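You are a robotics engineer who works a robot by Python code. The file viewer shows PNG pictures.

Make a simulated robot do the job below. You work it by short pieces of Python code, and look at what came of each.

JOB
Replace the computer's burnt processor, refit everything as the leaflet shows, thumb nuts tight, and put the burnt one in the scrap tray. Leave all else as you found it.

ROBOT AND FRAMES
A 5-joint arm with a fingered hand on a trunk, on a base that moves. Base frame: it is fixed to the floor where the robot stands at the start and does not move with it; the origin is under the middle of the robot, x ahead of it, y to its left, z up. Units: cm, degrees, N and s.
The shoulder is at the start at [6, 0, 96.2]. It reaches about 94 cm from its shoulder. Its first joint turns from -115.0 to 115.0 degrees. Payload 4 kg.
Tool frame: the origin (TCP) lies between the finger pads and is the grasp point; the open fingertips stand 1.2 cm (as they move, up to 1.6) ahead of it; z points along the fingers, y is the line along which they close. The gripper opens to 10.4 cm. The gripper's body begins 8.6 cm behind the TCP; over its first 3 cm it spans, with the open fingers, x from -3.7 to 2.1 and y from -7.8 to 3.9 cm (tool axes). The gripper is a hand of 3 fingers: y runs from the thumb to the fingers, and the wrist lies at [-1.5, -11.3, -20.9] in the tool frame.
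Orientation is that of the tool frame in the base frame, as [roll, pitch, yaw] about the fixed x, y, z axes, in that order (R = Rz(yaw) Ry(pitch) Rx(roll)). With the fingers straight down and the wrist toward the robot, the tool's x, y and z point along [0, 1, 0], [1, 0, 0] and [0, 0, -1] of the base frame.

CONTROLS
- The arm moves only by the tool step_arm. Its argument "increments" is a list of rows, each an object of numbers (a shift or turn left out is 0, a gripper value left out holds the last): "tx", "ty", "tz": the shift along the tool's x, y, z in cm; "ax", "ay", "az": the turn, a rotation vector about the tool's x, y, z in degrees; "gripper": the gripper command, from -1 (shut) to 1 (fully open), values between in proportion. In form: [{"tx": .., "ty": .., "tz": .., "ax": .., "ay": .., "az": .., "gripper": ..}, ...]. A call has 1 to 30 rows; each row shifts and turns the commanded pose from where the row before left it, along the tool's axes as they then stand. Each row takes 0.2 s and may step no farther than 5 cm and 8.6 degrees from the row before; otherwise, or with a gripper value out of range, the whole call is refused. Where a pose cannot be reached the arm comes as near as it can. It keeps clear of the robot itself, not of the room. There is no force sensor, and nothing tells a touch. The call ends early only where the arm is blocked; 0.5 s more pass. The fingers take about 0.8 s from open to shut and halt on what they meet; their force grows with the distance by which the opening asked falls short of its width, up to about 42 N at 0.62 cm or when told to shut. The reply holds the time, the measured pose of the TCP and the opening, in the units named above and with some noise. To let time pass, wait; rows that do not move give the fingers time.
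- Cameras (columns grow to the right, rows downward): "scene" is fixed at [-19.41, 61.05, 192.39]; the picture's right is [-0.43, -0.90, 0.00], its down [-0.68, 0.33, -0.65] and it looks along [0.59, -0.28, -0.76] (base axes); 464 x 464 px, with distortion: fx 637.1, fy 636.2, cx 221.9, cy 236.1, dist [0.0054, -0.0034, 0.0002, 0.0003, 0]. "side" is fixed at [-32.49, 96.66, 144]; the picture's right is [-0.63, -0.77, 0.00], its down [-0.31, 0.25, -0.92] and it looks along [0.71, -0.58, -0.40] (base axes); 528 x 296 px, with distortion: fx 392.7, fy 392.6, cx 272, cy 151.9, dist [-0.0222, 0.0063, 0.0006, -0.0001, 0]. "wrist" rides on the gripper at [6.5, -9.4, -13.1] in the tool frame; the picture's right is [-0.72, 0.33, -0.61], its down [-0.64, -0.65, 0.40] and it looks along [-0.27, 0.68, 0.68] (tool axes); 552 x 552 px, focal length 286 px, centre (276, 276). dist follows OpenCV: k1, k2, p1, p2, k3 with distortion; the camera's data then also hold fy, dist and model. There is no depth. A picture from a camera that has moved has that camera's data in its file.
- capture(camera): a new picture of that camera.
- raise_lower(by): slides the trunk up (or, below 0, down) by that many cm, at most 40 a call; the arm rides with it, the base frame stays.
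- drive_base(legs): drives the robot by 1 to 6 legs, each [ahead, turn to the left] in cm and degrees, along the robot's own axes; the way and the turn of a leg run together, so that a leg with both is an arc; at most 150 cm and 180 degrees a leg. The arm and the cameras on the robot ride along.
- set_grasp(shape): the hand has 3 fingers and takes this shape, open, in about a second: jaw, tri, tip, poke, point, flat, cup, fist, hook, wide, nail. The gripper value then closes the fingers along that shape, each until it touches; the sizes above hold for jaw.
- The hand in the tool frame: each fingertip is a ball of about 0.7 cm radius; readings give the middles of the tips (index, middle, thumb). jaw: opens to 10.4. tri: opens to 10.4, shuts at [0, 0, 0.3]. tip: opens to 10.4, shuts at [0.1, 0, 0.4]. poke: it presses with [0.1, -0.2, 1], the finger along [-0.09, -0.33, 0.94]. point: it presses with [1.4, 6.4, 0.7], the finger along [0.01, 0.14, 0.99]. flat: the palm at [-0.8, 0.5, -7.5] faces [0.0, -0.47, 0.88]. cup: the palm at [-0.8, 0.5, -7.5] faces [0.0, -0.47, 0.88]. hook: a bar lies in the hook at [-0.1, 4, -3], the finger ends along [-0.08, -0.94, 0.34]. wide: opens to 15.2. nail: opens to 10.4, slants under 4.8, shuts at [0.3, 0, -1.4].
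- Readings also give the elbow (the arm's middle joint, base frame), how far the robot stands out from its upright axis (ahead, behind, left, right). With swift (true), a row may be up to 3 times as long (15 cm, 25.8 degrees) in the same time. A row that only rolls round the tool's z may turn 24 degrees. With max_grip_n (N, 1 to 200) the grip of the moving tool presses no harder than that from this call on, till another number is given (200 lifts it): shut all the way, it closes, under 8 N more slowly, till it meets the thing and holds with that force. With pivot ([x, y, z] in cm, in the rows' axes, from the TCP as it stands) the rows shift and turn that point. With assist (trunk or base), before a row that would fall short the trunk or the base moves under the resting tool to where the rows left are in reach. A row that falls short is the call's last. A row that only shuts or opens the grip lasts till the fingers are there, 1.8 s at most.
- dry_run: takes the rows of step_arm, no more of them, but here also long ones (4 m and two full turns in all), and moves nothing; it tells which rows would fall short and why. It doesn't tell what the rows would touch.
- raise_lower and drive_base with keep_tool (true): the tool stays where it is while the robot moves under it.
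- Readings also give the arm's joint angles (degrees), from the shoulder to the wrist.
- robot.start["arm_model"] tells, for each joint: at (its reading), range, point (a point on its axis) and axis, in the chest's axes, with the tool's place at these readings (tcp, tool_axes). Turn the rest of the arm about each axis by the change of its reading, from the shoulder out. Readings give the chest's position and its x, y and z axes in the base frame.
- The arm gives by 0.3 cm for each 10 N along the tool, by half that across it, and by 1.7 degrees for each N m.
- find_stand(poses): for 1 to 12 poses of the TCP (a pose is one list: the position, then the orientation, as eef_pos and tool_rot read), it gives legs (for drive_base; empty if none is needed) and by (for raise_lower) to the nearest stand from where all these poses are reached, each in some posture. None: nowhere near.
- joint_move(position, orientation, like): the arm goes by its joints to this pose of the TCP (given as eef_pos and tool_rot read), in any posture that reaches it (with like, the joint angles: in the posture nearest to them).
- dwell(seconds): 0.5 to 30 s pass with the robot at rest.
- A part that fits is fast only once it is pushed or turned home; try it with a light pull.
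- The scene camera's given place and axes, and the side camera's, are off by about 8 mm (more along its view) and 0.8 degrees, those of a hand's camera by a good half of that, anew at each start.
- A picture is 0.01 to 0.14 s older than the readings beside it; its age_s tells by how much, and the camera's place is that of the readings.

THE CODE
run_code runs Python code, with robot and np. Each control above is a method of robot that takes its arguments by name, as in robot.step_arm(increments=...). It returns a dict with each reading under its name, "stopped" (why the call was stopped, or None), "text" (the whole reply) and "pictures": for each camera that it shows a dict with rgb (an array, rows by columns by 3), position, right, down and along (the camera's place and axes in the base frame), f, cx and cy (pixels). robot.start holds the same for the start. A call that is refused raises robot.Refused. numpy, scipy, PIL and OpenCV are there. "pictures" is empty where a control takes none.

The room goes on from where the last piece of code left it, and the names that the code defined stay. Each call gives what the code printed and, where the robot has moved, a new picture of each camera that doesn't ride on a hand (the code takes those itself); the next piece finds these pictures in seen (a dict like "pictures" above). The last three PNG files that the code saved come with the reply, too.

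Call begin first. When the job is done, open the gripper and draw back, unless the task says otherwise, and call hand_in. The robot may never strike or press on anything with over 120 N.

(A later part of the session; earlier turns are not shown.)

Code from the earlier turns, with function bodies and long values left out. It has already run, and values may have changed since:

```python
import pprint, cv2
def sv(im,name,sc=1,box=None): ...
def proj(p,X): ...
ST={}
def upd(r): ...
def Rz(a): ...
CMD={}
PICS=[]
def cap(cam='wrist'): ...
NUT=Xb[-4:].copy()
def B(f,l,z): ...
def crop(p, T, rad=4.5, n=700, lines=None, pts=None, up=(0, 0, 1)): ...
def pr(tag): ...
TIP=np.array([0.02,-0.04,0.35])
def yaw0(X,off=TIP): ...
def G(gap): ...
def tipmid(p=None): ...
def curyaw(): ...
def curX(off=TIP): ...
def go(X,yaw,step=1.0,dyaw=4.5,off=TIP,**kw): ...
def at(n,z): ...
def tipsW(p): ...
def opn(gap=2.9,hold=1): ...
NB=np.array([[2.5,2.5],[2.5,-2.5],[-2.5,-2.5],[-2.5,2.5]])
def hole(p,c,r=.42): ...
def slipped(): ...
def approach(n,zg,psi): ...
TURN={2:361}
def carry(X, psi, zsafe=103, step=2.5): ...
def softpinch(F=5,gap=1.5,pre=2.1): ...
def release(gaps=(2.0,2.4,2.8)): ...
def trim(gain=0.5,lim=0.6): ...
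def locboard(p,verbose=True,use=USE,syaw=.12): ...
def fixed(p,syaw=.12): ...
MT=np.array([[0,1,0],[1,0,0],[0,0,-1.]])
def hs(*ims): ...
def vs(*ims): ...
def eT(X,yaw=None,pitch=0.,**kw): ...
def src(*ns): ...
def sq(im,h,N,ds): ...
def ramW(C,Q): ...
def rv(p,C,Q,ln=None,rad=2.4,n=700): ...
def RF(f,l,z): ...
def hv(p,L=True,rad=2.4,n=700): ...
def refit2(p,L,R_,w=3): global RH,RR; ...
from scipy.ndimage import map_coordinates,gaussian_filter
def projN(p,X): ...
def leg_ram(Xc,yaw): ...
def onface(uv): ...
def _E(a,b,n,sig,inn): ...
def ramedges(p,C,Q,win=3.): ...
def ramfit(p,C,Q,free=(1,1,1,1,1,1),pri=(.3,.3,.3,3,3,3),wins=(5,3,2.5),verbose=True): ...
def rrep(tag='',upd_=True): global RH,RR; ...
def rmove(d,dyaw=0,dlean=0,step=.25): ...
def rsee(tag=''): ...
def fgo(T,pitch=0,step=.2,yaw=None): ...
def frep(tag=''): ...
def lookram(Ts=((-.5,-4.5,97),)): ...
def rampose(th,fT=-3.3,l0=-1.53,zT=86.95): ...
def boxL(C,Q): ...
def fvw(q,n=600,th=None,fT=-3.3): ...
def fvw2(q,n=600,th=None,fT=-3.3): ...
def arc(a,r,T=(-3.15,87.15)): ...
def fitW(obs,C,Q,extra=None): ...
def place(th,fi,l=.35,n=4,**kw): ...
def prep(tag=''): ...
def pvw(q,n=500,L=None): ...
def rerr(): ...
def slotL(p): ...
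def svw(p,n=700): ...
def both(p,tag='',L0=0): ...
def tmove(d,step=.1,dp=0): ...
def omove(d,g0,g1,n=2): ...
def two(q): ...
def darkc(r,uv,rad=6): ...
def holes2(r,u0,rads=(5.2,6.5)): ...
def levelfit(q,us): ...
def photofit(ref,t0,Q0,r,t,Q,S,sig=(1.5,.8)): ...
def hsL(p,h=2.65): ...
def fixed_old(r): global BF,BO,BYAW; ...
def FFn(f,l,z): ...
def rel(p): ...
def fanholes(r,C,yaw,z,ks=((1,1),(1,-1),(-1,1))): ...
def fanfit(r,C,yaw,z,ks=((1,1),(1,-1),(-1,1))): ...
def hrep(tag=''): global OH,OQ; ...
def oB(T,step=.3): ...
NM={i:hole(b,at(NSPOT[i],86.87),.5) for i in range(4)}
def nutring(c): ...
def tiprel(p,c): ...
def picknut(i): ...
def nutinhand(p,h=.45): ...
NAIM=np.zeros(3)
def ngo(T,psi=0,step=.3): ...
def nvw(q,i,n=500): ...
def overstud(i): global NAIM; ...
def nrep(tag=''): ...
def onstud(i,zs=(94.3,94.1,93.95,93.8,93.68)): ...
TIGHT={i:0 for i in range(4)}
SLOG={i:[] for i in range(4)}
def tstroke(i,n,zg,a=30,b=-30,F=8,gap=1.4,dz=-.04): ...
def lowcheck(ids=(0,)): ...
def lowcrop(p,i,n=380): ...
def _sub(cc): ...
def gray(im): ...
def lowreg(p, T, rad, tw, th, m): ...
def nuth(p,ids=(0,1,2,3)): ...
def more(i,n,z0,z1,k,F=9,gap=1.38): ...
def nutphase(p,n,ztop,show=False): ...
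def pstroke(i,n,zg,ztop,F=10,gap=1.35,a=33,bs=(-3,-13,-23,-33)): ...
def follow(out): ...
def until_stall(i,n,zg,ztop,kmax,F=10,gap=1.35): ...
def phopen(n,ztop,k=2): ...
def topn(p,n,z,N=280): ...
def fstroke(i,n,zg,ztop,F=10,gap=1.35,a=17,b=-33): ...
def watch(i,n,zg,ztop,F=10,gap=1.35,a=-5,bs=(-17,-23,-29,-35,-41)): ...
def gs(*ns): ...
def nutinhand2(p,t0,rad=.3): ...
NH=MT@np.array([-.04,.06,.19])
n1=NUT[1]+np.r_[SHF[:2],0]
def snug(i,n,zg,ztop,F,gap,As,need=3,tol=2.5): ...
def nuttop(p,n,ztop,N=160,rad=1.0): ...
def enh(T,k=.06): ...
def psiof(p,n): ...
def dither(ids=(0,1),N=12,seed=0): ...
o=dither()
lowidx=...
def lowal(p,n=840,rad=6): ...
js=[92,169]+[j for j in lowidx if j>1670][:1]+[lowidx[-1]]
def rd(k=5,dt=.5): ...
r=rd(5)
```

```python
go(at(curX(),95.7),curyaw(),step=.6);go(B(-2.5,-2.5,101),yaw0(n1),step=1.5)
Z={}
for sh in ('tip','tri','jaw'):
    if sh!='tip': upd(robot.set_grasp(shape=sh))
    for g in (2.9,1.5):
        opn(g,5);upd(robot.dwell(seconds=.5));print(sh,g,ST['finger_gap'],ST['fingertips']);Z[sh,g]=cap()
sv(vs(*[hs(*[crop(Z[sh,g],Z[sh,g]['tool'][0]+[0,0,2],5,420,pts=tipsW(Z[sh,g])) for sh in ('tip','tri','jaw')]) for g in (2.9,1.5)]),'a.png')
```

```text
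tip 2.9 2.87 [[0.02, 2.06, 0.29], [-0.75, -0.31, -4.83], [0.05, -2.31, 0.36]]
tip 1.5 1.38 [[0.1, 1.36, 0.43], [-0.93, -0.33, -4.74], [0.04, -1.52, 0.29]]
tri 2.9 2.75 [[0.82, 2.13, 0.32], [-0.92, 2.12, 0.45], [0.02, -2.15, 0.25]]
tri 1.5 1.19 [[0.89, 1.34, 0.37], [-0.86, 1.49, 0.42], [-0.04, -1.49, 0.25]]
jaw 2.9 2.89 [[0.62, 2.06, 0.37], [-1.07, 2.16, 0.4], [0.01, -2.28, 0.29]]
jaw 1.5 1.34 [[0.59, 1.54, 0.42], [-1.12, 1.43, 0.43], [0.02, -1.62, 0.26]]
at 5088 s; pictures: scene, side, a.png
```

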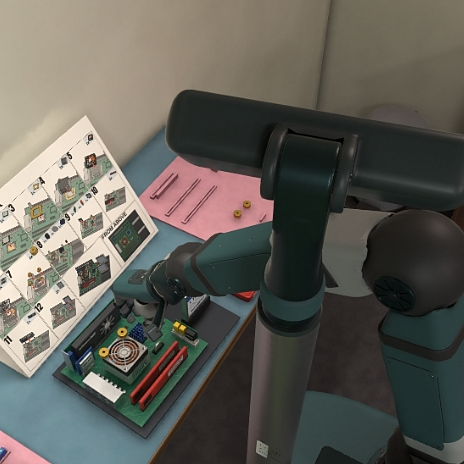

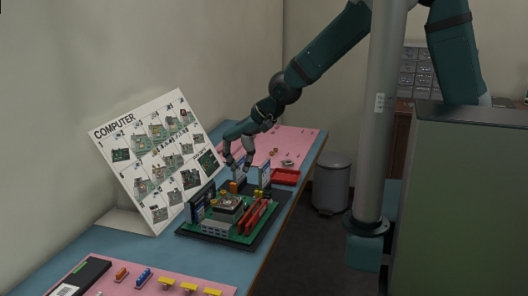

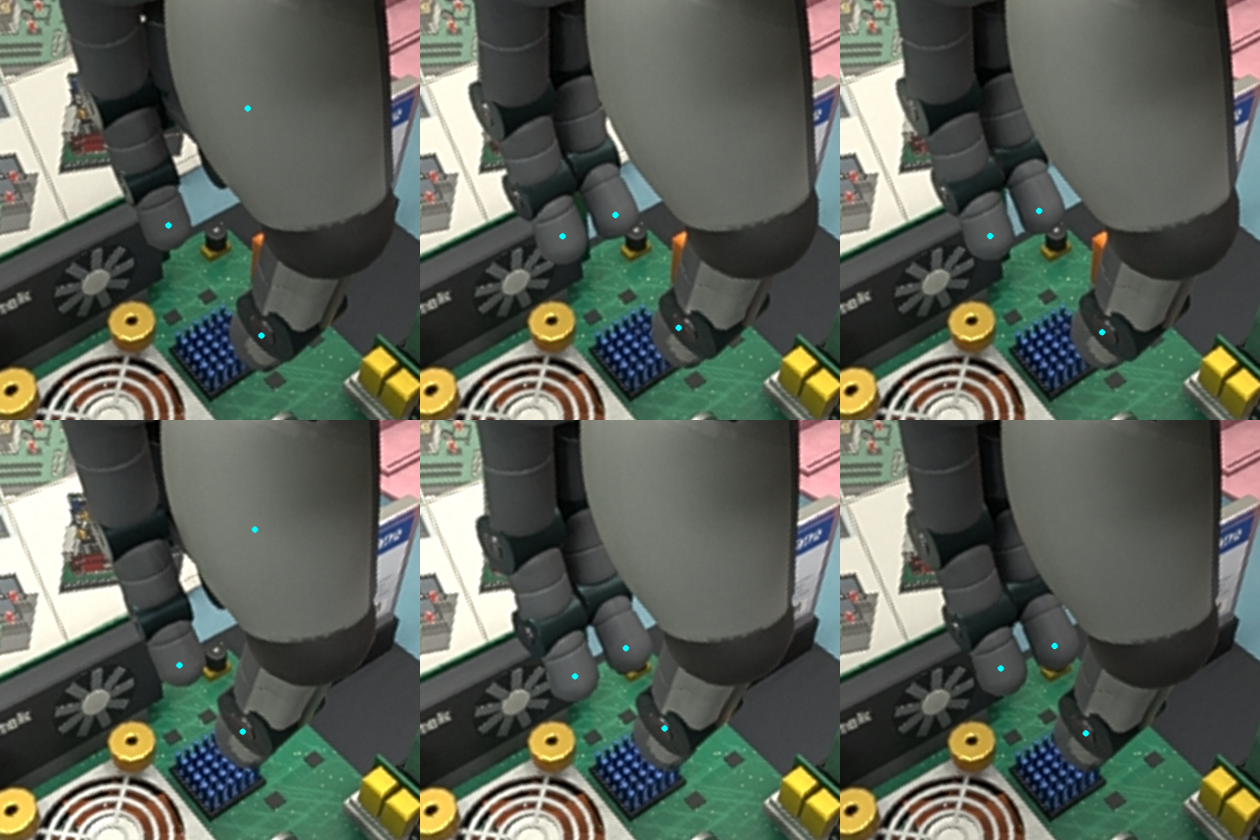

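```python
print(TIP);upd(robot.set_grasp(shape='tri'));opn(2.7,4)
TRI=np.array(TIP)+[0,.1,0]
def g3(n,z,psi,**k): go(at(n,z),yaw0(n)+psi,off=TRI,**k)
def t3():
    t=np.array(ST['fingertips']);return [float(ST['finger_gap'])]+t[:,:2].round(2).tolist()
g3(n1,96,-15,step=1.2);g3(n1,94.6,-15,step=.6);trim(.5);g3(n1,93.8,-15,step=.3);a=cap();print(a['tool'][0]-CMD['p'])
g3(n1,93.0,-15,step=.3);upd(robot.dwell(seconds=.5));b=cap();print(b['tool'][0]-CMD['p'],t3(),locboard(b,False),hole(b,at(n1,93.45),.36)-n1)
sv(hs(*[crop(r,n1,4,600,pts=tipsW(r)) for r in(a,b)]),'a.png')
```

```text
[ 0.02 -0.04  0.35]
[ 0.03 -0.08 -0.05]
[ 0.02 -0.02  0.01] [2.6, [0.83, 2.09], [-0.92, 1.99], [-0.01, -2.14]] (array([ 0.  ,  0.04,  0.14, -0.01]), 8) [-0.01  0.03  0.15]
at 5096 s; pictures: scene, side, a.png
```

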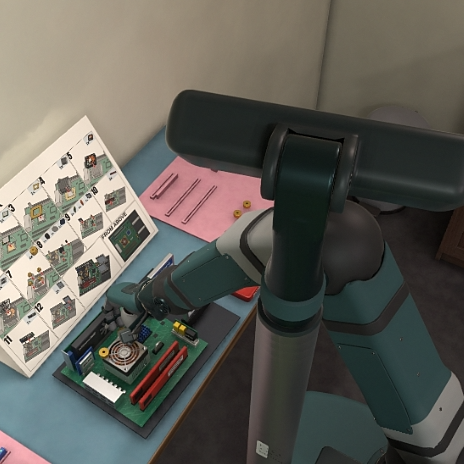

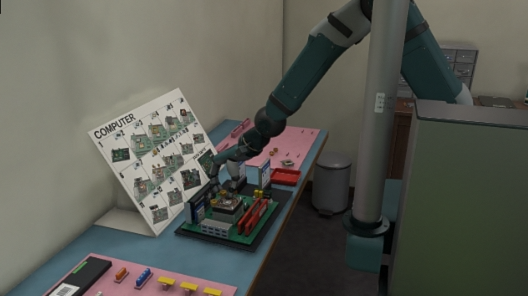

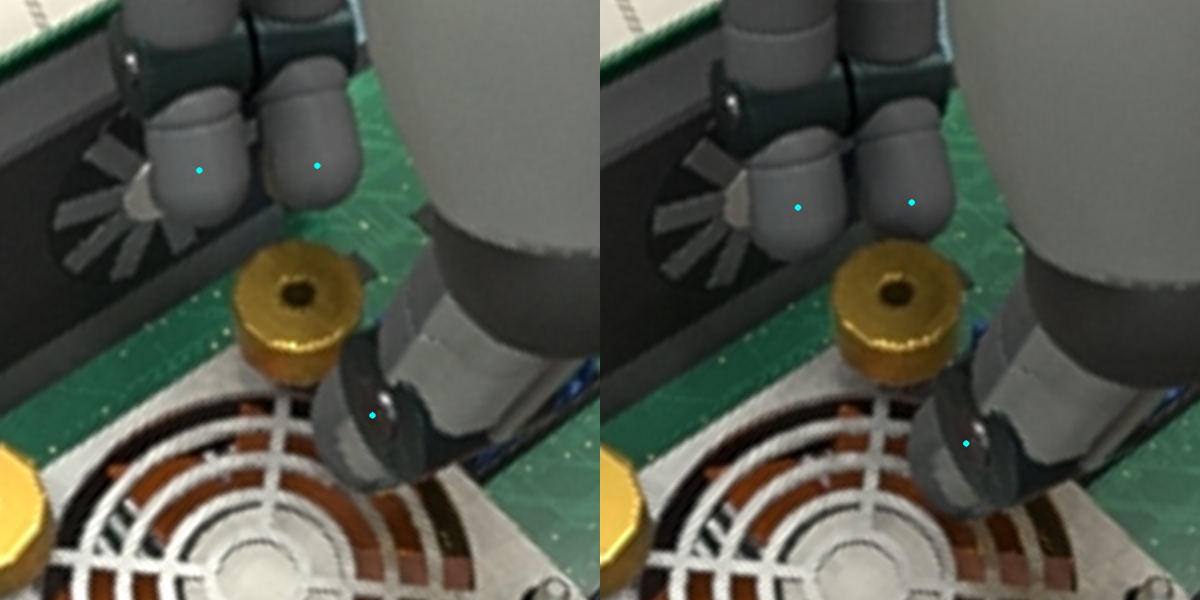

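```python
def bad3():
    t=np.array(ST['fingertips']);return abs(t[2,0])>.7 or t[0,0]-t[1,0]>2.7 or (t[:2,1].mean()-t[2,1])<1.6
def s3(i,n,zg,ztop,F,gap,a,b=-33,verbose=True,parts=2):
    g3(n,zg,a,dyaw=6,check=False);trim(.4)
    upd(robot.step_arm(increments=[{'gripper':G(1.9)},{}],max_grip_n=F));upd(robot.step_arm(increments=[{'gripper':G(gap)},{},{},{}]));tr=[t3()]
    if bad3(): opn(2.7,2);print(tr);raise RuntimeError('slip at close')
    for b_ in np.linspace(a,b,parts+1)[1:]:
        g3(n,zg,b_,dyaw=4,check=False);tr.append(t3())
        if bad3(): opn(2.7,2);print(tr);raise RuntimeError('slip')
    s3.p=cap();TIGHT[i]+=a-b;release((1.8,2.3,2.7))
    if b!=-33: g3(n,zg,-33,check=False)
    ph,amp,p=phopen(n,ztop,1);print(TIGHT[i],'stroke',a-b,'phase',ph,amp,tr if verbose else '');return ph,p
g3(n1,93.0,-33,check=False);print(phopen(n1,93.45,2)[:2])
V=[]
for a in (-13,-13,-8):
    ph,p=s3(1,n1,93.0,93.45,12,1.05,a);V.append(crop(s3.p,n1,2.6,450,pts=tipsW(s3.p)))
print(locboard(p,False));sv(hs(*V),'a.png')
```

```text
(26.8, 0.012)
3345 stroke 20 phase 28.2 0.012 [[1.46, [0.76, 1.26], [-1.03, 1.16], [0.02, -1.18]], [1.23, [0.8, 1.1], [-0.86, 0.98], [-0.1, -0.96]], [0.88, [0.92, 0.94], [-0.9, 1.02], [0.04, -1.15]]]
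3365 stroke 20 phase 29.8 0.015 [[1.23, [0.92, 1.34], [-0.89, 1.19], [0.01, -1.39]], [1.07, [0.9, 1.2], [-0.89, 1.14], [-0.18, -1.21]], [0.87, [0.84, 1.09], [-0.78, 0.98], [-0.06, -1.18]]]
3390 stroke 25 phase 29.9 0.015 [[1.37, [0.85, 1.2], [-0.94, 1.21], [-0.02, -1.31]], [1.29, [0.85, 1.2], [-0.94, 1.21], [-0.07, -1.21]], [0.89, [0.92, 1.14], [-0.8, 0.91], [-0.03, -1.0]]]
(array([ 0.01, -0.01,  0.11, -0.  ]), 6)
at 5124 s; pictures: scene, side, a.png
```

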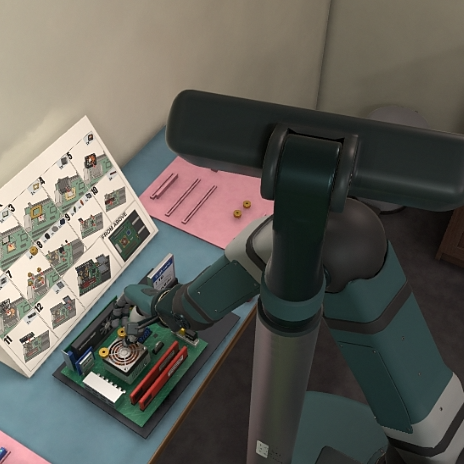

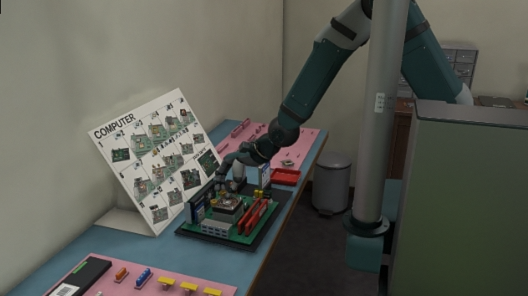

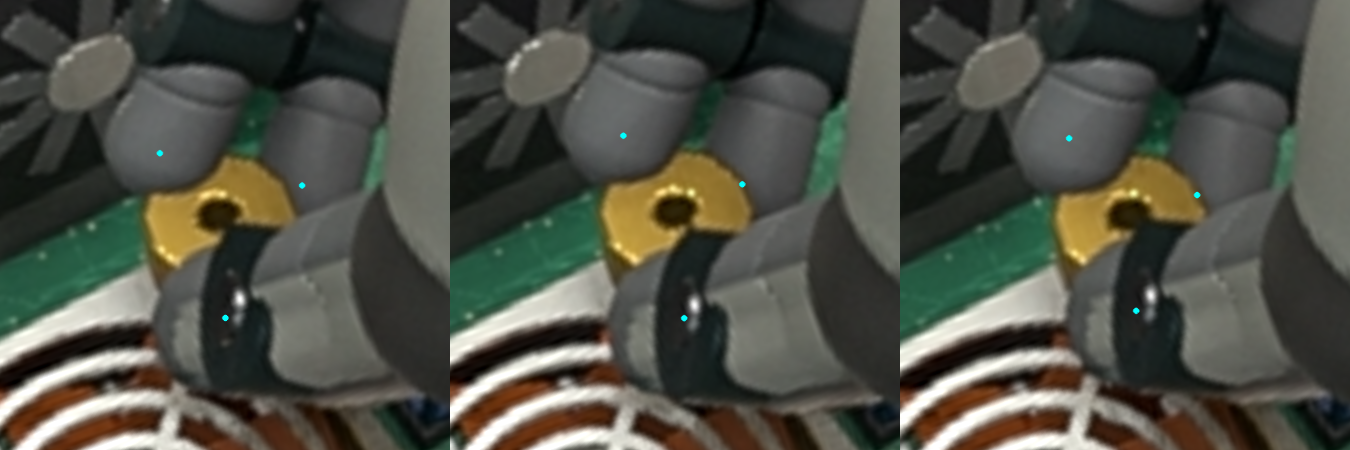

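```python
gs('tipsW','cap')
print(PICS[-2]['raw'].keys() if isinstance(PICS[-2]['raw'],dict) else PICS[-2]['raw'])
for r in PICS[-9:]:
    print(np.round(r['tips'],2).tolist(),np.round(tipsW(r)[:,2],2),np.round(r['tool'][0]-r['cmd'][0],2))
print('tip shape strokes')
for k in (3,10,20,26,29,31,33,34):
    for r in SLOG[1][k]: print(k,np.round(r['tips'][::2],2).tolist(),np.round(tipsW(r)[::2,2],2),np.round(r['tool'][0]-r['cmd'][0],2))
sv(hs(*[crop(SLOG[1][k][1],n1,2.6,400,pts=tipsW(SLOG[1][k][1])[::2]) for k in(10,26,32,34)]),'a.png')
```

```text
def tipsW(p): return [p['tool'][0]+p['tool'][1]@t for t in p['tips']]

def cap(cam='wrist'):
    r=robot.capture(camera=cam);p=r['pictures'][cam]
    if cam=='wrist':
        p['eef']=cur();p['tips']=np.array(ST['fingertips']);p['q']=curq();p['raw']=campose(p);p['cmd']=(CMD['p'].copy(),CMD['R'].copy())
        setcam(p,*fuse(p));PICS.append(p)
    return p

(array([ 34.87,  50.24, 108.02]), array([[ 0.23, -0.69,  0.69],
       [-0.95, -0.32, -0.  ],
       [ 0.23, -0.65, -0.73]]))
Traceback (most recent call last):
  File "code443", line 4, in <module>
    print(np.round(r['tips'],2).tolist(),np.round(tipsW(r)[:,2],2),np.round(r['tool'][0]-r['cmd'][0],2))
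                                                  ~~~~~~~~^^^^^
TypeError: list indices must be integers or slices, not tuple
at 5124 s; pictures: none, as the robot has not moved
```

```python
for r in PICS[-9:]:
    print(np.round(r['tips'],2).tolist(),np.round(np.array(tipsW(r))[:,2],2),np.round(r['tool'][0]-r['cmd'][0],2))
print('tip shape strokes',len(SLOG[1]))
for k in (3,10,20,26,29,31,33,34):
    for r in SLOG[1][k]: print(k,np.round(r['tips'][::2],2).tolist(),np.round(np.array(tipsW(r))[::2,2],2),np.round(r['tool'][0]-r['cmd'][0],2))
sv(hs(*[crop(SLOG[1][k][1],n1,2.6,400,pts=tipsW(SLOG[1][k][1])[::2]) for k in(10,26,32,34)]),'a.png')
```

```text
[[0.83, 2.09, 0.26], [-0.92, 1.99, 0.44], [-0.01, -2.14, 0.34]] [93.22 92.77 93.  ] [ 0.01 -0.07  0.  ]
[[0.92, 0.94, 0.45], [-0.9, 1.02, 0.25], [0.04, -1.15, 0.19]] [93.38 92.73 93.21] [ 0.03 -0.02  0.06]
[[0.92, 1.92, 0.39], [-0.86, 2.05, 0.44], [0.06, -2.14, 0.29]] [93.44 92.59 93.15] [-0.01  0.03  0.07]
[[0.92, 1.92, 0.39], [-0.86, 2.05, 0.44], [0.13, -2.09, 0.28]] [93.1  92.76 93.08] [ 0.   -0.04 -0.01]
[[0.84, 1.09, 0.42], [-0.78, 0.98, 0.41], [-0.06, -1.18, 0.27]] [93.45 92.72 93.17] [ 0.08 -0.08  0.13]
[[0.94, 2.0, 0.43], [-0.82, 2.12, 0.32], [0.01, -2.2, 0.3]] [93.46 92.76 93.15] [ 0.07 -0.07  0.11]
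[[0.94, 2.0, 0.43], [-0.82, 2.12, 0.32], [0.01, -2.2, 0.3]] [92.99 92.92 93.03] [-0.01  0.02 -0.02]
[[0.92, 1.14, 0.4], [-0.8, 0.91, 0.35], [-0.03, -1.0, 0.24]] [93.44 92.71 93.16] [ 0.   -0.1   0.08]
[[0.85, 1.99, 0.39], [-0.88, 2.19, 0.36], [-0.07, -2.14, 0.3]] [93.44 92.69 93.12] [-0.03 -0.07  0.11]
tip shape strokes 35
3 [[0.14, 1.48, 0.37], [-0.04, -1.41, 0.25]] [93.22 93.4 ] [-0.05  0.06 -0.02]
3 [[0.14, 1.48, 0.37], [0.16, -1.46, 0.36]] [93.36 93.38] [ 0.05 -0.02  0.1 ]
10 [[-0.01, 1.38, 0.41], [0.12, -1.4, 0.29]] [93.23 93.27] [ 0.02 -0.01  0.01]
10 [[0.11, 1.3, 0.38], [0.0, -1.37, 0.26]] [93.3  93.36] [-0.02 -0.04  0.05]
20 [[0.04, 1.43, 0.4], [0.04, -1.46, 0.2]] [92.98 93.16] [ 0.05 -0.03 -0.11]
20 [[-0.06, 1.31, 0.4], [0.0, -1.39, 0.35]] [93.07 93.14] [0.02 0.05 0.03]
26 [[0.04, 1.39, 0.36], [0.08, -1.31, 0.24]] [93.06 93.15] [ 0.03 -0.1  -0.01]
26 [[0.04, 1.39, 0.36], [0.12, -1.41, 0.2]] [93.17 93.34] [-0.01 -0.09  0.1 ]
29 [[0.16, 1.36, 0.47], [0.15, -1.38, 0.23]] [92.99 93.19] [ 0.07 -0.08  0.09]
29 [[0.02, 1.37, 0.39], [0.14, -1.53, 0.19]] [93.09 93.33] [ 0.02 -0.02  0.09]
31 [[0.08, 1.45, 0.34], [0.0, -1.31, 0.24]] [93.05 93.17] [ 0.11 -0.16  0.02]
31 [[0.12, 1.05, 0.24], [0.02, -1.17, 0.3]] [93.22 93.12] [ 0.04 -0.03  0.05]
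33 [[0.13, 1.37, 0.3], [0.19, -1.33, 0.2]] [93.07 93.12] [ 0.05 -0.01  0.01]
33 [[0.16, 1.08, 0.31], [0.0, -1.26, 0.18]] [93.25 93.28] [ 0.05 -0.04  0.11]
34 [[0.07, 1.27, 0.29], [0.11, -1.45, 0.19]] [93.14 93.21] [0.06 0.07 0.06]
34 [[0.09, 1.09, 0.29], [0.0, -1.25, 0.21]] [93.12 93.14] [0.06 0.04 0.  ]
at 5124 s; pictures: a.png
```

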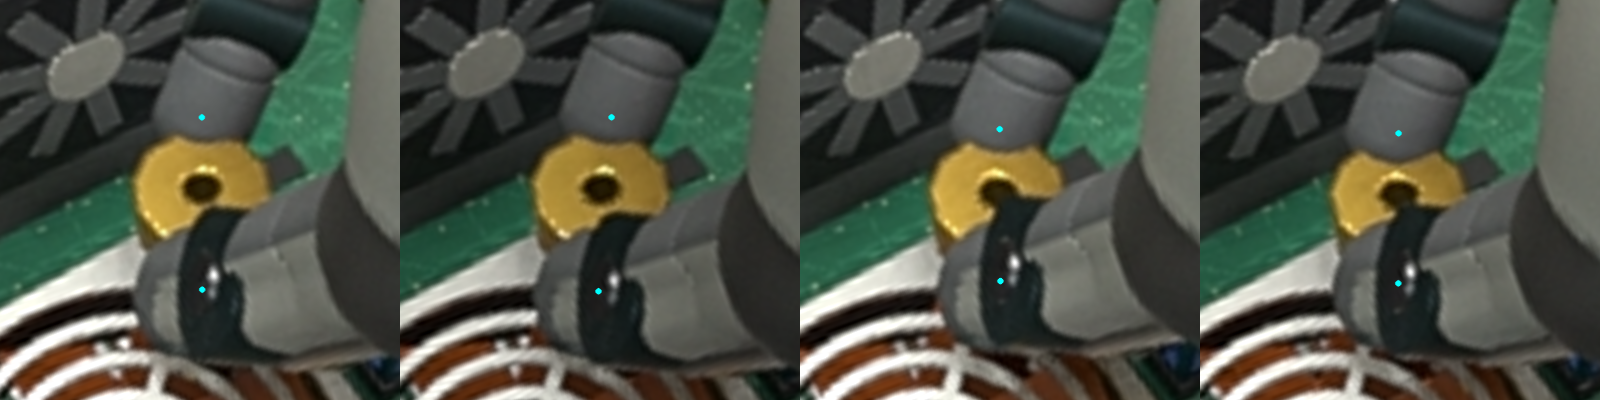

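```python
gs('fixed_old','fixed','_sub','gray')
def vplane(p,f,l0,z0,wl,wz,s=60):
    ls=np.arange(wl,-wl,-1/s)+l0;zs=np.arange(wz,-wz,-1/s)+z0;LL,ZZ=np.meshgrid(ls,zs)
    O=B(f,0,0);el=B(f,1,0)-O;P=O+LL.ravel()[:,None]*el+ZZ.ravel()[:,None]*np.array([0,0,1.])
    uv=proj(p,P);return np.dstack([map_coordinates(p['rgb'][...,c].astype(np.float32),uv.T[::-1],order=3).reshape(LL.shape) for c in range(3)])
qn=fixed(PICS[1920]);qt=fixed(PICS[1906])
ims=[]
for f in (6.5,7.5):
    ims.append(hs(*[np.clip(vplane(q,f,0,91,7,3.2,50)*1.3,0,255).astype(np.uint8) for q in(qn,qt)]))
sv(vs(*ims),'a.png')
```

```text
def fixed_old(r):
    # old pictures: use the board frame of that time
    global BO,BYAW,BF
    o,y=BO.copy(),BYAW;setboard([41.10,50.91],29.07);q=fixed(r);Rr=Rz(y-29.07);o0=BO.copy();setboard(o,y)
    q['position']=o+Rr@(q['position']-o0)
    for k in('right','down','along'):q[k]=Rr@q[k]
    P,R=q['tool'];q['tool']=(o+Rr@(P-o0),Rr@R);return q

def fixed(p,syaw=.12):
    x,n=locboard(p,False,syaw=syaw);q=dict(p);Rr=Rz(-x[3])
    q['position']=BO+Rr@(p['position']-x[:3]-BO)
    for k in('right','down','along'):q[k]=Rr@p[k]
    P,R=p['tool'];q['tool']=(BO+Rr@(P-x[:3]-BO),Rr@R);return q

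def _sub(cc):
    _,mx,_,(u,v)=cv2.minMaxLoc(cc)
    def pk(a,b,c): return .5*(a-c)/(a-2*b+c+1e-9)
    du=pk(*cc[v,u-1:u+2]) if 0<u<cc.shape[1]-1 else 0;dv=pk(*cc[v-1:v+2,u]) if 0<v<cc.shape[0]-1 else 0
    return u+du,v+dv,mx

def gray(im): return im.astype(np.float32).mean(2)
at 5124 s; pictures: a.png
```

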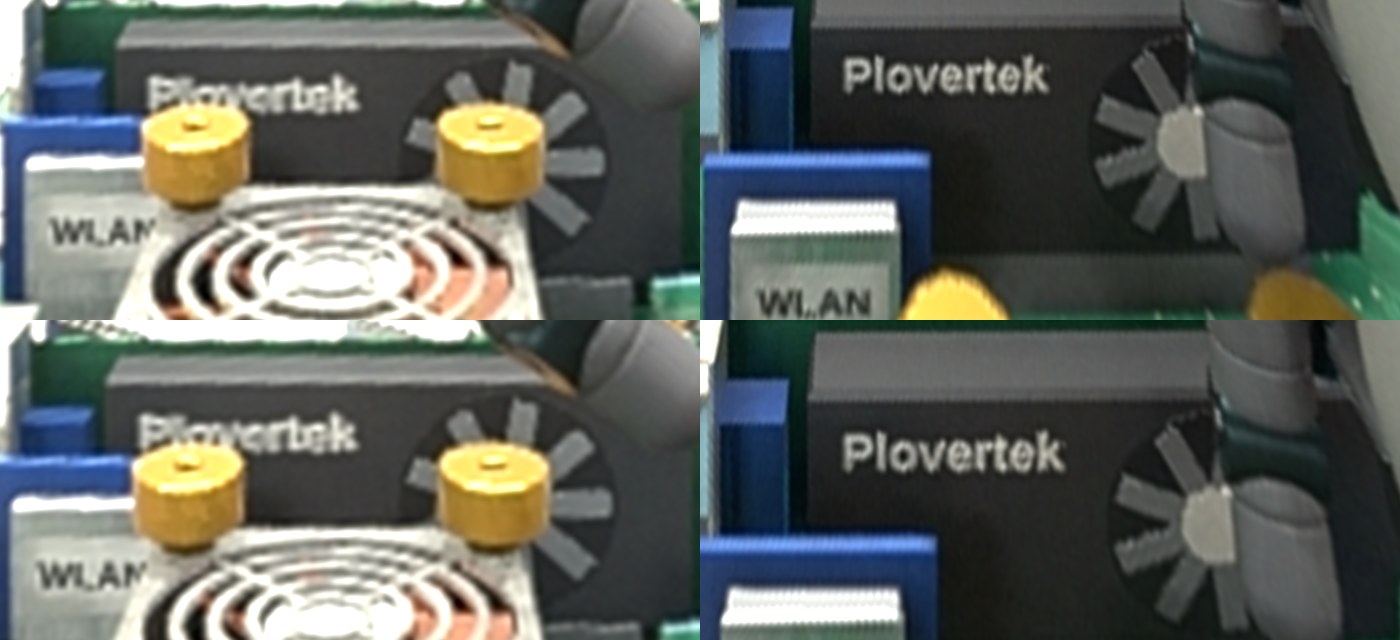

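```python
QREF=fixed_old(PICS[92])
def mshift(q,f,l,z,wl,wz,m=.5,s=60,ref=None,ch=None):
    ref=QREF if ref is None else ref
    A=vplane(ref,f,l,z,wl,wz,s);Bm=vplane(q,f,l,z,wl+m,wz+m,s)
    if ch=='Y': A,Bm=[.5*(x[...,0]+x[...,1])-x[...,2] for x in(A,Bm)];A,Bm=np.clip(A,20,90),np.clip(Bm,20,90)
    else: A,Bm=A.mean(2),Bm.mean(2)
    cc=cv2.matchTemplate(Bm.astype(np.float32),A.astype(np.float32),cv2.TM_CCOEFF_NORMED);u,v,mx=_sub(cc)
    return -(u-m*s)/s,-(v-m*s)/s,mx
def gauge2(q,ids=(0,1),full=False):
    a=mshift(q,7,.85,92.1,1.1,.55);b=mshift(q,7,-4.75,90.7,.6,1.4);out=[]
    for i in ids:
        f,l=NB[i];nn=mshift(q,f,l,93.35,1.05,.55,ch='Y');lg=3.2 if l>0 else -2.9
        bg=b[1]+(a[1]-b[1])*(lg+4.75)/5.6;out.append(nn[1]-bg)
    return (np.round(out,3),np.round([a,b],2).tolist()) if full else np.array(out)
for j in (92,118,141,169,202,236,237,311): print(j,gauge2(fixed_old(PICS[j]),full=True))
for j in (1464,1488,1523,1561,1581,1689,1712,1750,1788,1820,1862): print(j,gauge2(fixed(PICS[j]),full=True))
o=np.array([gauge2(fixed(r)) for r in dither.ps]);print(o.mean(0).round(3).tolist(),o.std(0).round(3).tolist())
```

```text
92 (array([0., 0.], dtype=float32), [[0.0, -0.0, 1.0], [-0.0, -0.0, 1.0]])
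118 (array([ 0.  , -0.01], dtype=float32), [[0.0, -0.01, 0.96], [0.01, 0.0, 0.97]])
141 (array([ 0.01, -0.02], dtype=float32), [[-0.0, -0.01, 0.96], [0.0, 0.01, 0.92]])
169 (array([ 0.  , -0.02], dtype=float32), [[0.0, -0.02, 0.94], [0.03, 0.0, 0.98]])
202 (array([-0.02, -0.02], dtype=float32), [[0.0, 0.01, 0.92], [0.01, -0.0, 0.98]])
236 (array([-0.02,  0.2 ], dtype=float32), [[-0.0, 0.0, 0.98], [0.02, 0.01, 0.98]])
237 (array([-0.02,  0.21], dtype=float32), [[-0.0, 0.0, 0.98], [0.02, 0.01, 0.98]])
311 (array([0.09, 0.5 ], dtype=float32), [[-0.0, -0.01, 0.97], [0.02, -0.0, 0.98]])
1464 (array([0.23, 0.48], dtype=float32), [[0.01, 0.03, 0.94], [0.0, 0.02, 0.98]])
1488 (array([0.17, 0.48], dtype=float32), [[0.0, 0.03, 0.96], [0.01, 0.02, 0.98]])
1523 (array([0.08, 0.47], dtype=float32), [[0.01, 0.03, 0.97], [0.0, 0.03, 0.97]])
1561 (array([0.01, 0.49], dtype=float32), [[-0.01, 0.01, 0.95], [0.01, 0.01, 0.98]])
1581 (array([-0.05,  0.48], dtype=float32), [[0.01, 0.03, 0.96], [0.0, 0.02, 0.98]])
1689 (array([-0.04,  0.25], dtype=float32), [[-0.0, -0.01, 0.97], [0.02, -0.0, 0.98]])
1712 (array([-0.05,  0.2 ], dtype=float32), [[-0.01, 0.02, 0.92], [-0.01, 0.03, 0.98]])
1750 (array([-0.05,  0.1 ], dtype=float32), [[-0.01, 0.02, 0.98], [0.0, 0.02, 0.98]])
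1788 (array([-0.06,  0.02], dtype=float32), [[0.0, 0.03, 0.99], [0.01, 0.02, 0.98]])
1820 (array([-0.05, -0.02], dtype=float32), [[-0.0, 0.02, 0.98], [0.01, 0.03, 0.98]])
1862 (array([-0.06, -0.05], dtype=float32), [[0.01, 0.01, 0.99], [0.01, 0.01, 0.99]])
[-0.04699999839067459, -0.04500000178813934] [0.013000000268220901, 0.004999999888241291]
at 5124 s; pictures: none, as the robot has not moved
```

```python
g3(n1,96,-33,step=.6);go(B(-2.5,-2.5,101),yaw0(n1),step=1.5)
upd(robot.set_grasp(shape='tip'));opn(2.9,4)
carry(at(NM[3],93),0,zsafe=101)
p=picknut(3)
sv(hs(crop(p,at(picknut.c,86.8),3,500,pts=tipsW(p)),cv2.resize(p['rgb'],(500,500))),'a.png')
```

```text
shift [ 0.08 -0.06  0.  ]
87.2 [[2.15, -0.08, 0.35], [-2.28, -0.11, 0.39]] [ 0.01 -0.01  0.  ]
86.45 [[2.26, -0.07, -0.4], [-2.17, -0.11, -0.37]] [-0.08  0.07  0.  ]
86.45 [[1.76, 0.25, -0.31], [-2.24, 0.17, -0.21]] [ 0.2  -0.07  0.  ]
at 5143 s; pictures: scene, side, a.png
```

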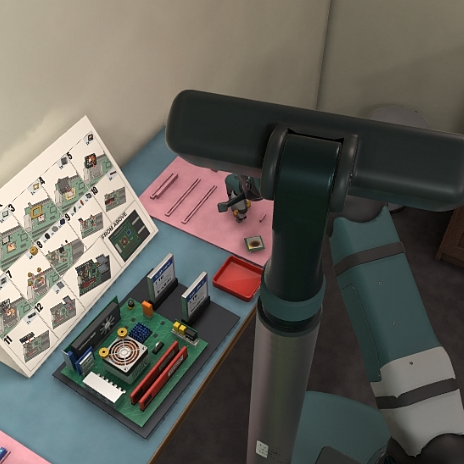

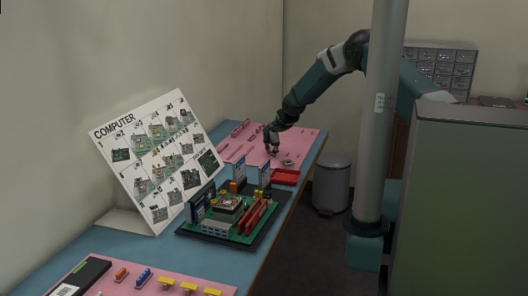

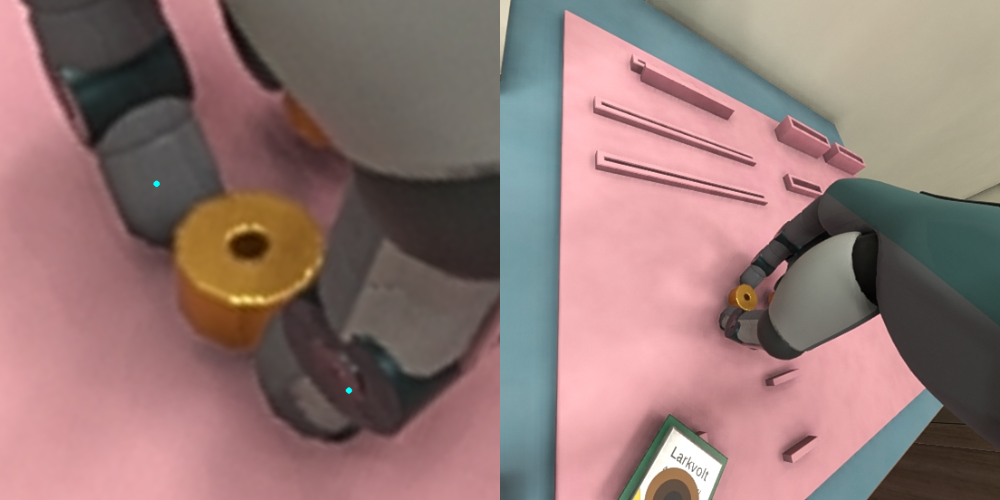

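```python
pr('a');upd(robot.dwell(seconds=1));pr('b');p=cap();c=hole(p,at(picknut.c,87.04),.4);print(tiprel(p,c),p['tool'][0]-CMD['p'],ST['fingertips'])
sv(hs(*[crop(r,at(picknut.c,86.8),3,450,pts=tipsW(r)) for r in PICS[-4:]]),'a.png')
```

```text
a 2.85 2.6 [0.08, 1.9, 0.32] [0.02, -2.1, 0.23] 5142.8
b 3.0 3.28 [-0.08, 2.34, 0.37] [-0.06, -2.34, 0.21] 5143.8
[[2.38, -0.03, -0.49], [-2.3, 0.0, -0.35]] [0.04 0.04 0.11] [[-0.08, 2.34, 0.37], [-0.96, -0.43, -4.75], [-0.06, -2.34, 0.21]]
at 5144 s; pictures: scene, side, a.png
```

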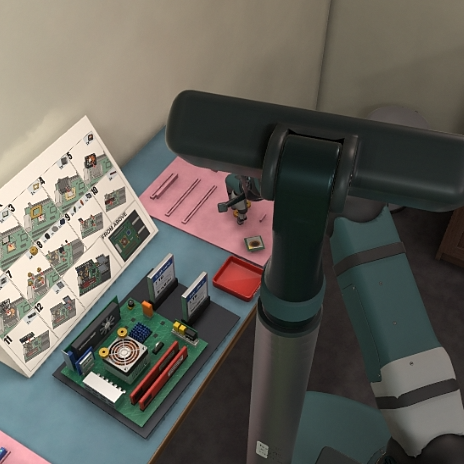

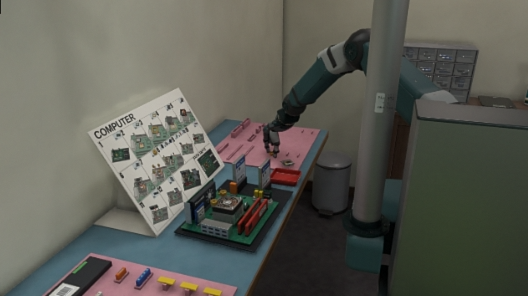

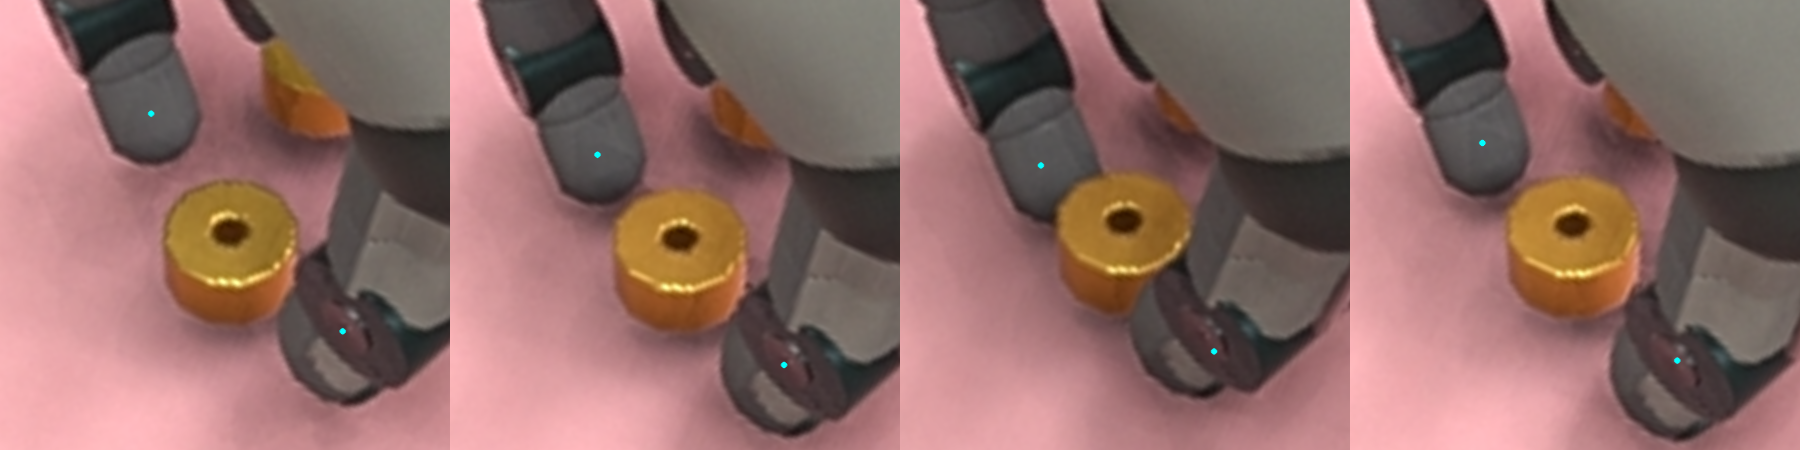

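```python
y=curyaw();go(curX()+Rz(y)@[-.04,.02,-.07],y,step=.1);softpinch(8,1.35);assert not slipped()
a=cap();eT(curX()+[0,0,2],y,vup=.25);upd(robot.dwell(seconds=1));p=cap();pr('up')
O=[nutinhand2(r,NH) for r in(a,p)]
sv(hs(*[crop(r,tipmid(r)+[0,0,.3],2.4,450,lines=nutring(o[1]),pts=tipsW(r)[::2]) for r,o in zip((a,p),O)]),'a.png')
```

```text
pinch 1.94 1.36 [0.11, 1.4, 0.35] [-0.02, -1.36, 0.23] 5147.3
up 1.93 1.36 [0.11, 1.4, 0.35] [-0.02, -1.36, 0.23] 5150.6
nut top centre in hand [ 0.02 -0.08  0.13] above tips 0.42
nut top centre in hand [ 0.02 -0.12  0.12] above tips 0.41
at 5151 s; pictures: scene, side, a.png
```

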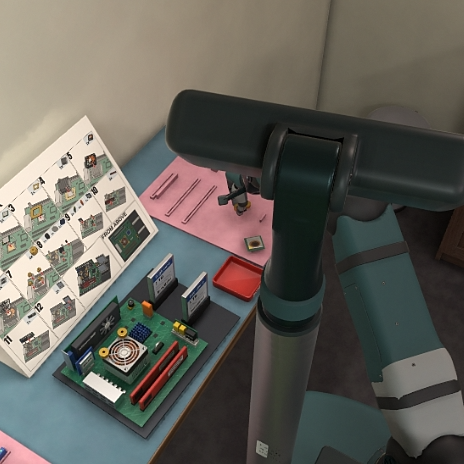

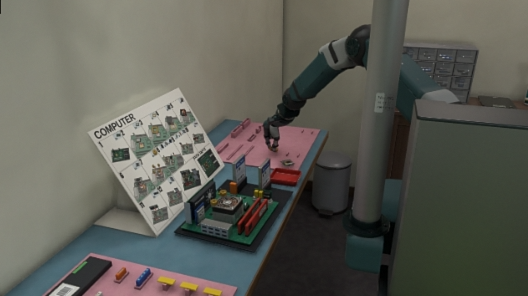

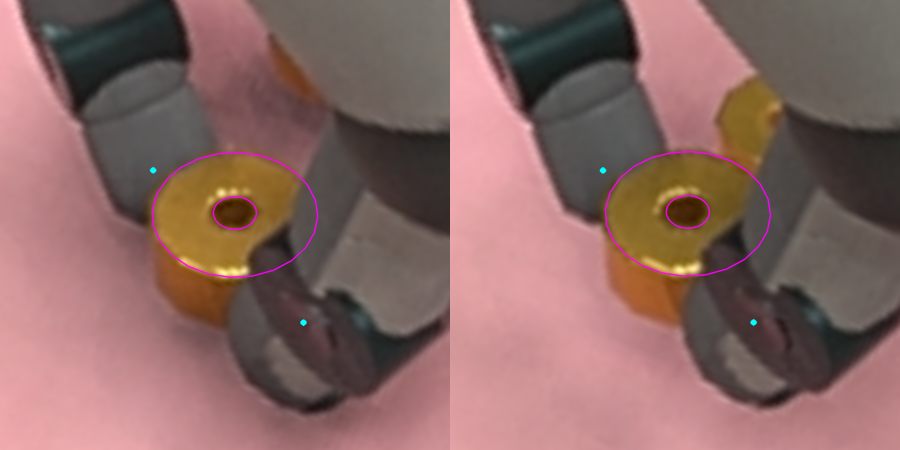

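```python
NH=MT@np.array([-.03,-.08,.18])
eT(at(curX(),92),curyaw(),vup=.6)
V=overstud(3);sv(hs(*V),'a.png')
```

```text
95.4 nut top [-2.41  2.41 95.32] hole shift [0.   0.03] err [ 0.08 -0.04  0.05] gap 1.21 n 9
94.9 nut top [-2.5   2.46 94.81] hole shift [-0.1   0.03] err [ 0.06 -0.03  0.06] gap 1.32 n 9
94.55 nut top [-2.47  2.46 94.52] hole shift [-0.09  0.04] err [ 0.07 -0.13  0.11] gap 1.32 n 9
at 5166 s; pictures: scene, side, a.png
```

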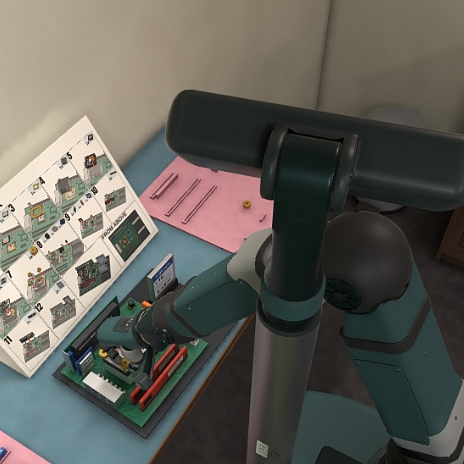

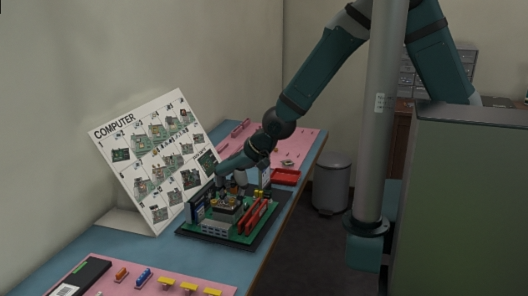

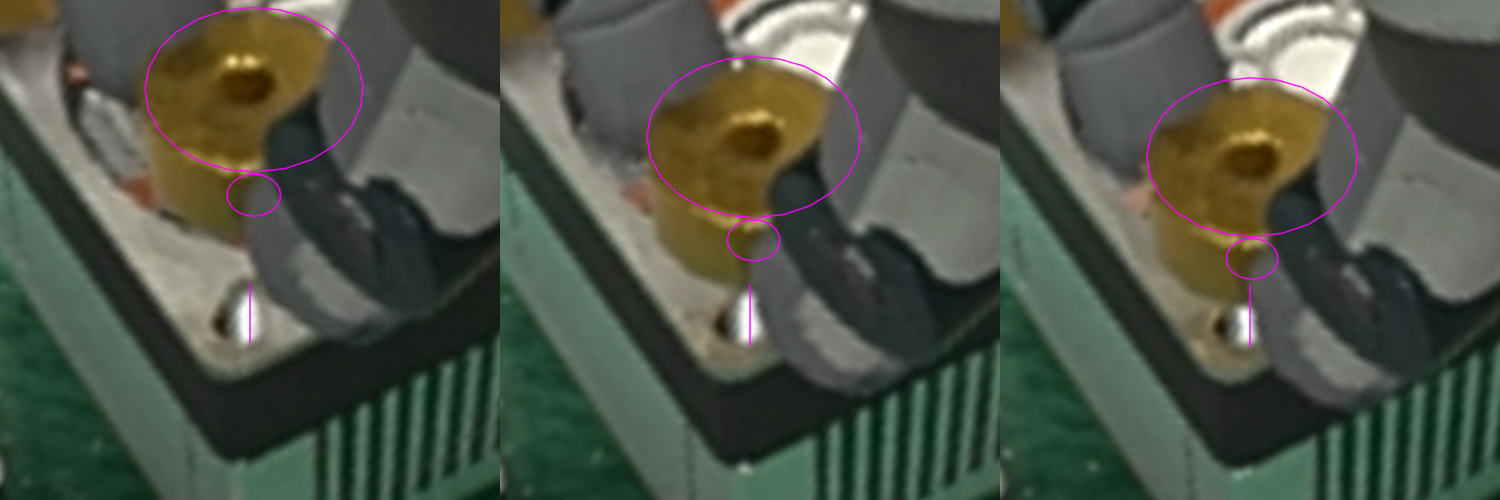

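```python
NH=MT@np.array([-.08,-.055,.18]);NAIM[:2]+=[.02,.05];ngo([*NB[3],94.55],step=.1);upd(robot.dwell(seconds=.5));q=nrep()
if np.linalg.norm(nrep.X[:2]-NB[3])<.13: V=onstud(3,(94.3,94.1,93.95,93.8,93.66));sv(hs(*V[-4:]),'a.png')
```

```text
nut top [-2.55  2.56 94.49] hole shift [-0.04  0.02] err [ 0.01 -0.02  0.14] gap 1.32 n 9
94.3 nut top [-2.46  2.53 94.26] hole shift [-0.04  0.01] err [ 0.07 -0.12  0.16] gap 1.32 n 9
94.1 nut top [-2.52  2.53 94.  ] hole shift [-0.01  0.05] err [-0.01 -0.04  0.04] gap 1.32 n 9
93.95 nut top [-2.49  2.53 93.81] hole shift [-0.47 -0.01] err [ 0.06 -0.09  0.11] gap 1.04 n 7
at 5171 s; pictures: scene, side, a.png
```

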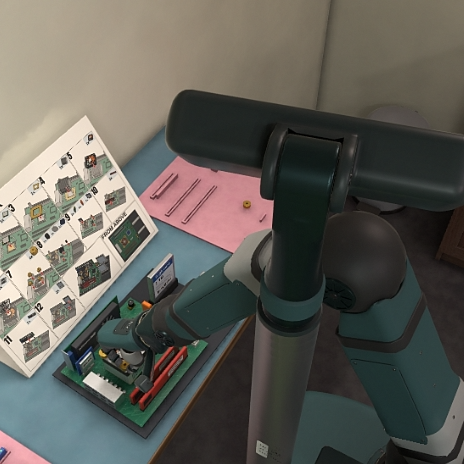

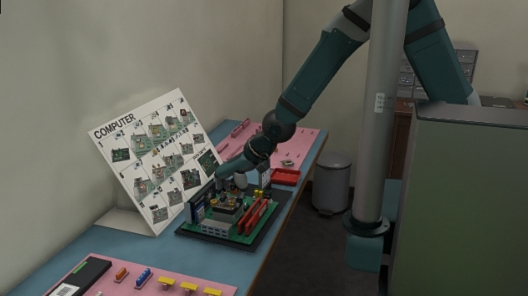

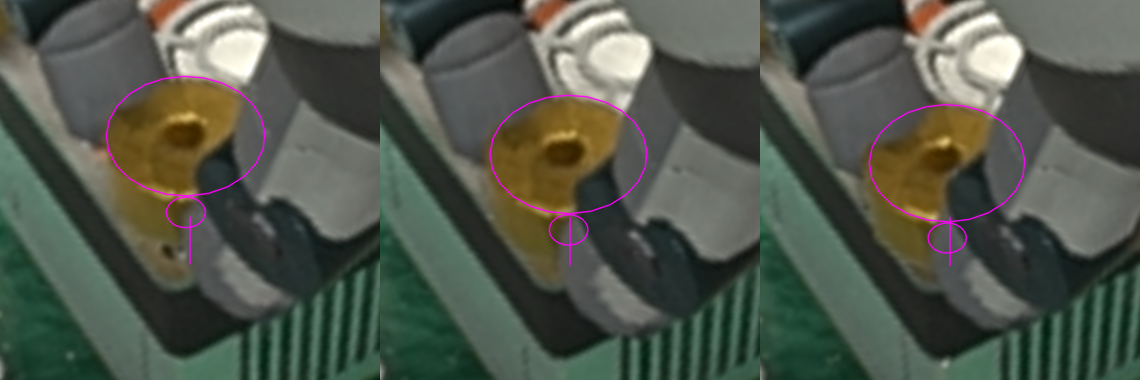

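```python
upd(robot.dwell(seconds=1));q=nrep();V=[nvw(q,3,380)]
if np.linalg.norm(nrep.d)<.2: V+=onstud(3,(93.82,93.68))
sv(hs(*V[-4:]),'a.png')
```

```text
nut top [-2.48  2.53 93.82] hole shift [-0.43  0.04] err [ 0.06 -0.09  0.11] gap 1.01 n 8
at 5172 s; pictures: scene, side, a.png
```

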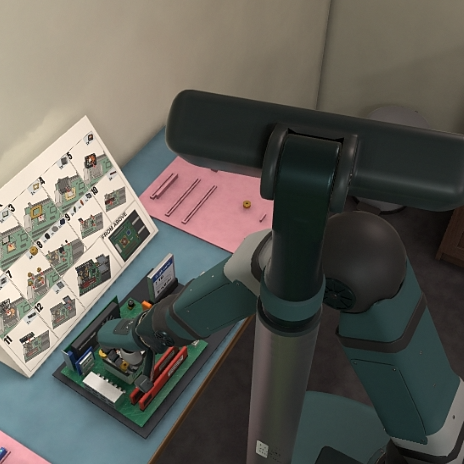

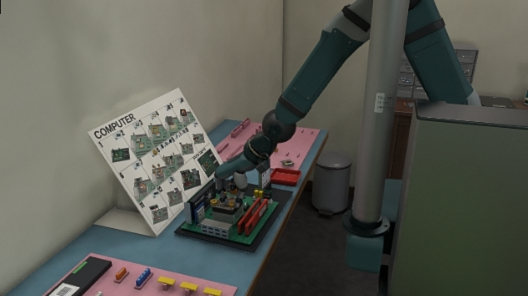

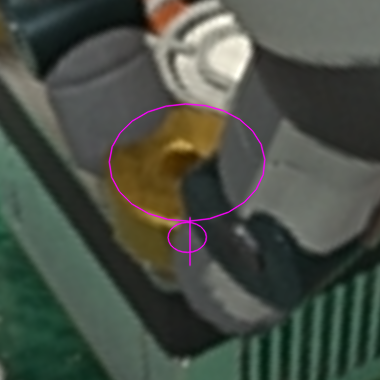

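```python
V=[PICS[-3]]
for k in range(2):
    upd(robot.dwell(seconds=1));pr(k);V.append(cap())
sv(hs(*[np.clip(crop(fixed(r),B(*NB[3],93.3),1.8,560)*1.5,0,255).astype(np.uint8) for r in V]),'a.png')
```

```text
0 1.33 1.11 [0.02, 1.31, 0.39] [0.18, -1.2, 0.22] 5172.9
1 1.33 1.45 [0.03, 1.43, 0.44] [0.02, -1.42, 0.28] 5173.9
at 5174 s; pictures: scene, side, a.png
```

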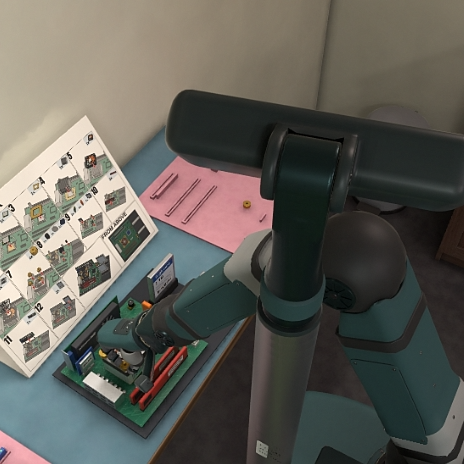

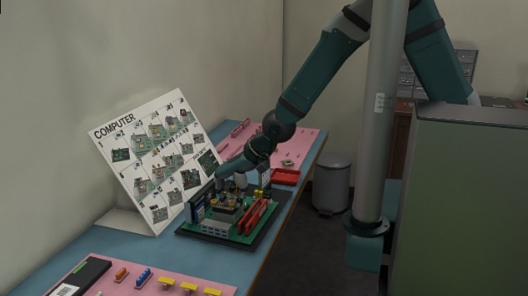

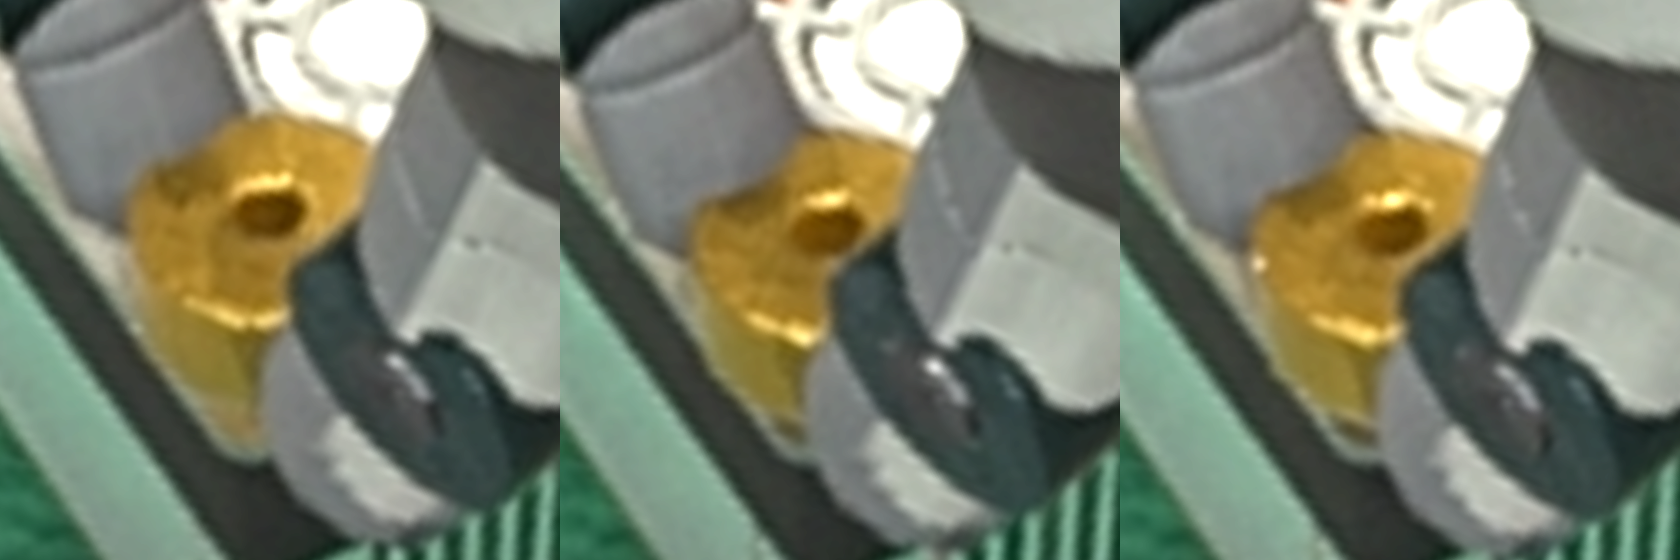

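```python
V=[]
for z in (93.82,93.7):
    ngo([*NB[3],z],step=.1);upd(robot.dwell(seconds=.5));q=nrep(z);V.append(np.clip(crop(q,B(*NB[3],93.3),1.8,500)*1.5,0,255).astype(np.uint8))
sv(hs(*V),'a.png')
```

```text
93.82 nut top [-2.47  2.52 93.68] hole shift [-0.55  0.07] err [ 0.06 -0.14  0.12] gap 1.07 n 7
93.7 nut top [-2.47  2.52 93.61] hole shift [-0.55  0.06] err [ 0.06 -0.09  0.12] gap 1.27 n 7
at 5177 s; pictures: scene, side, a.png
```

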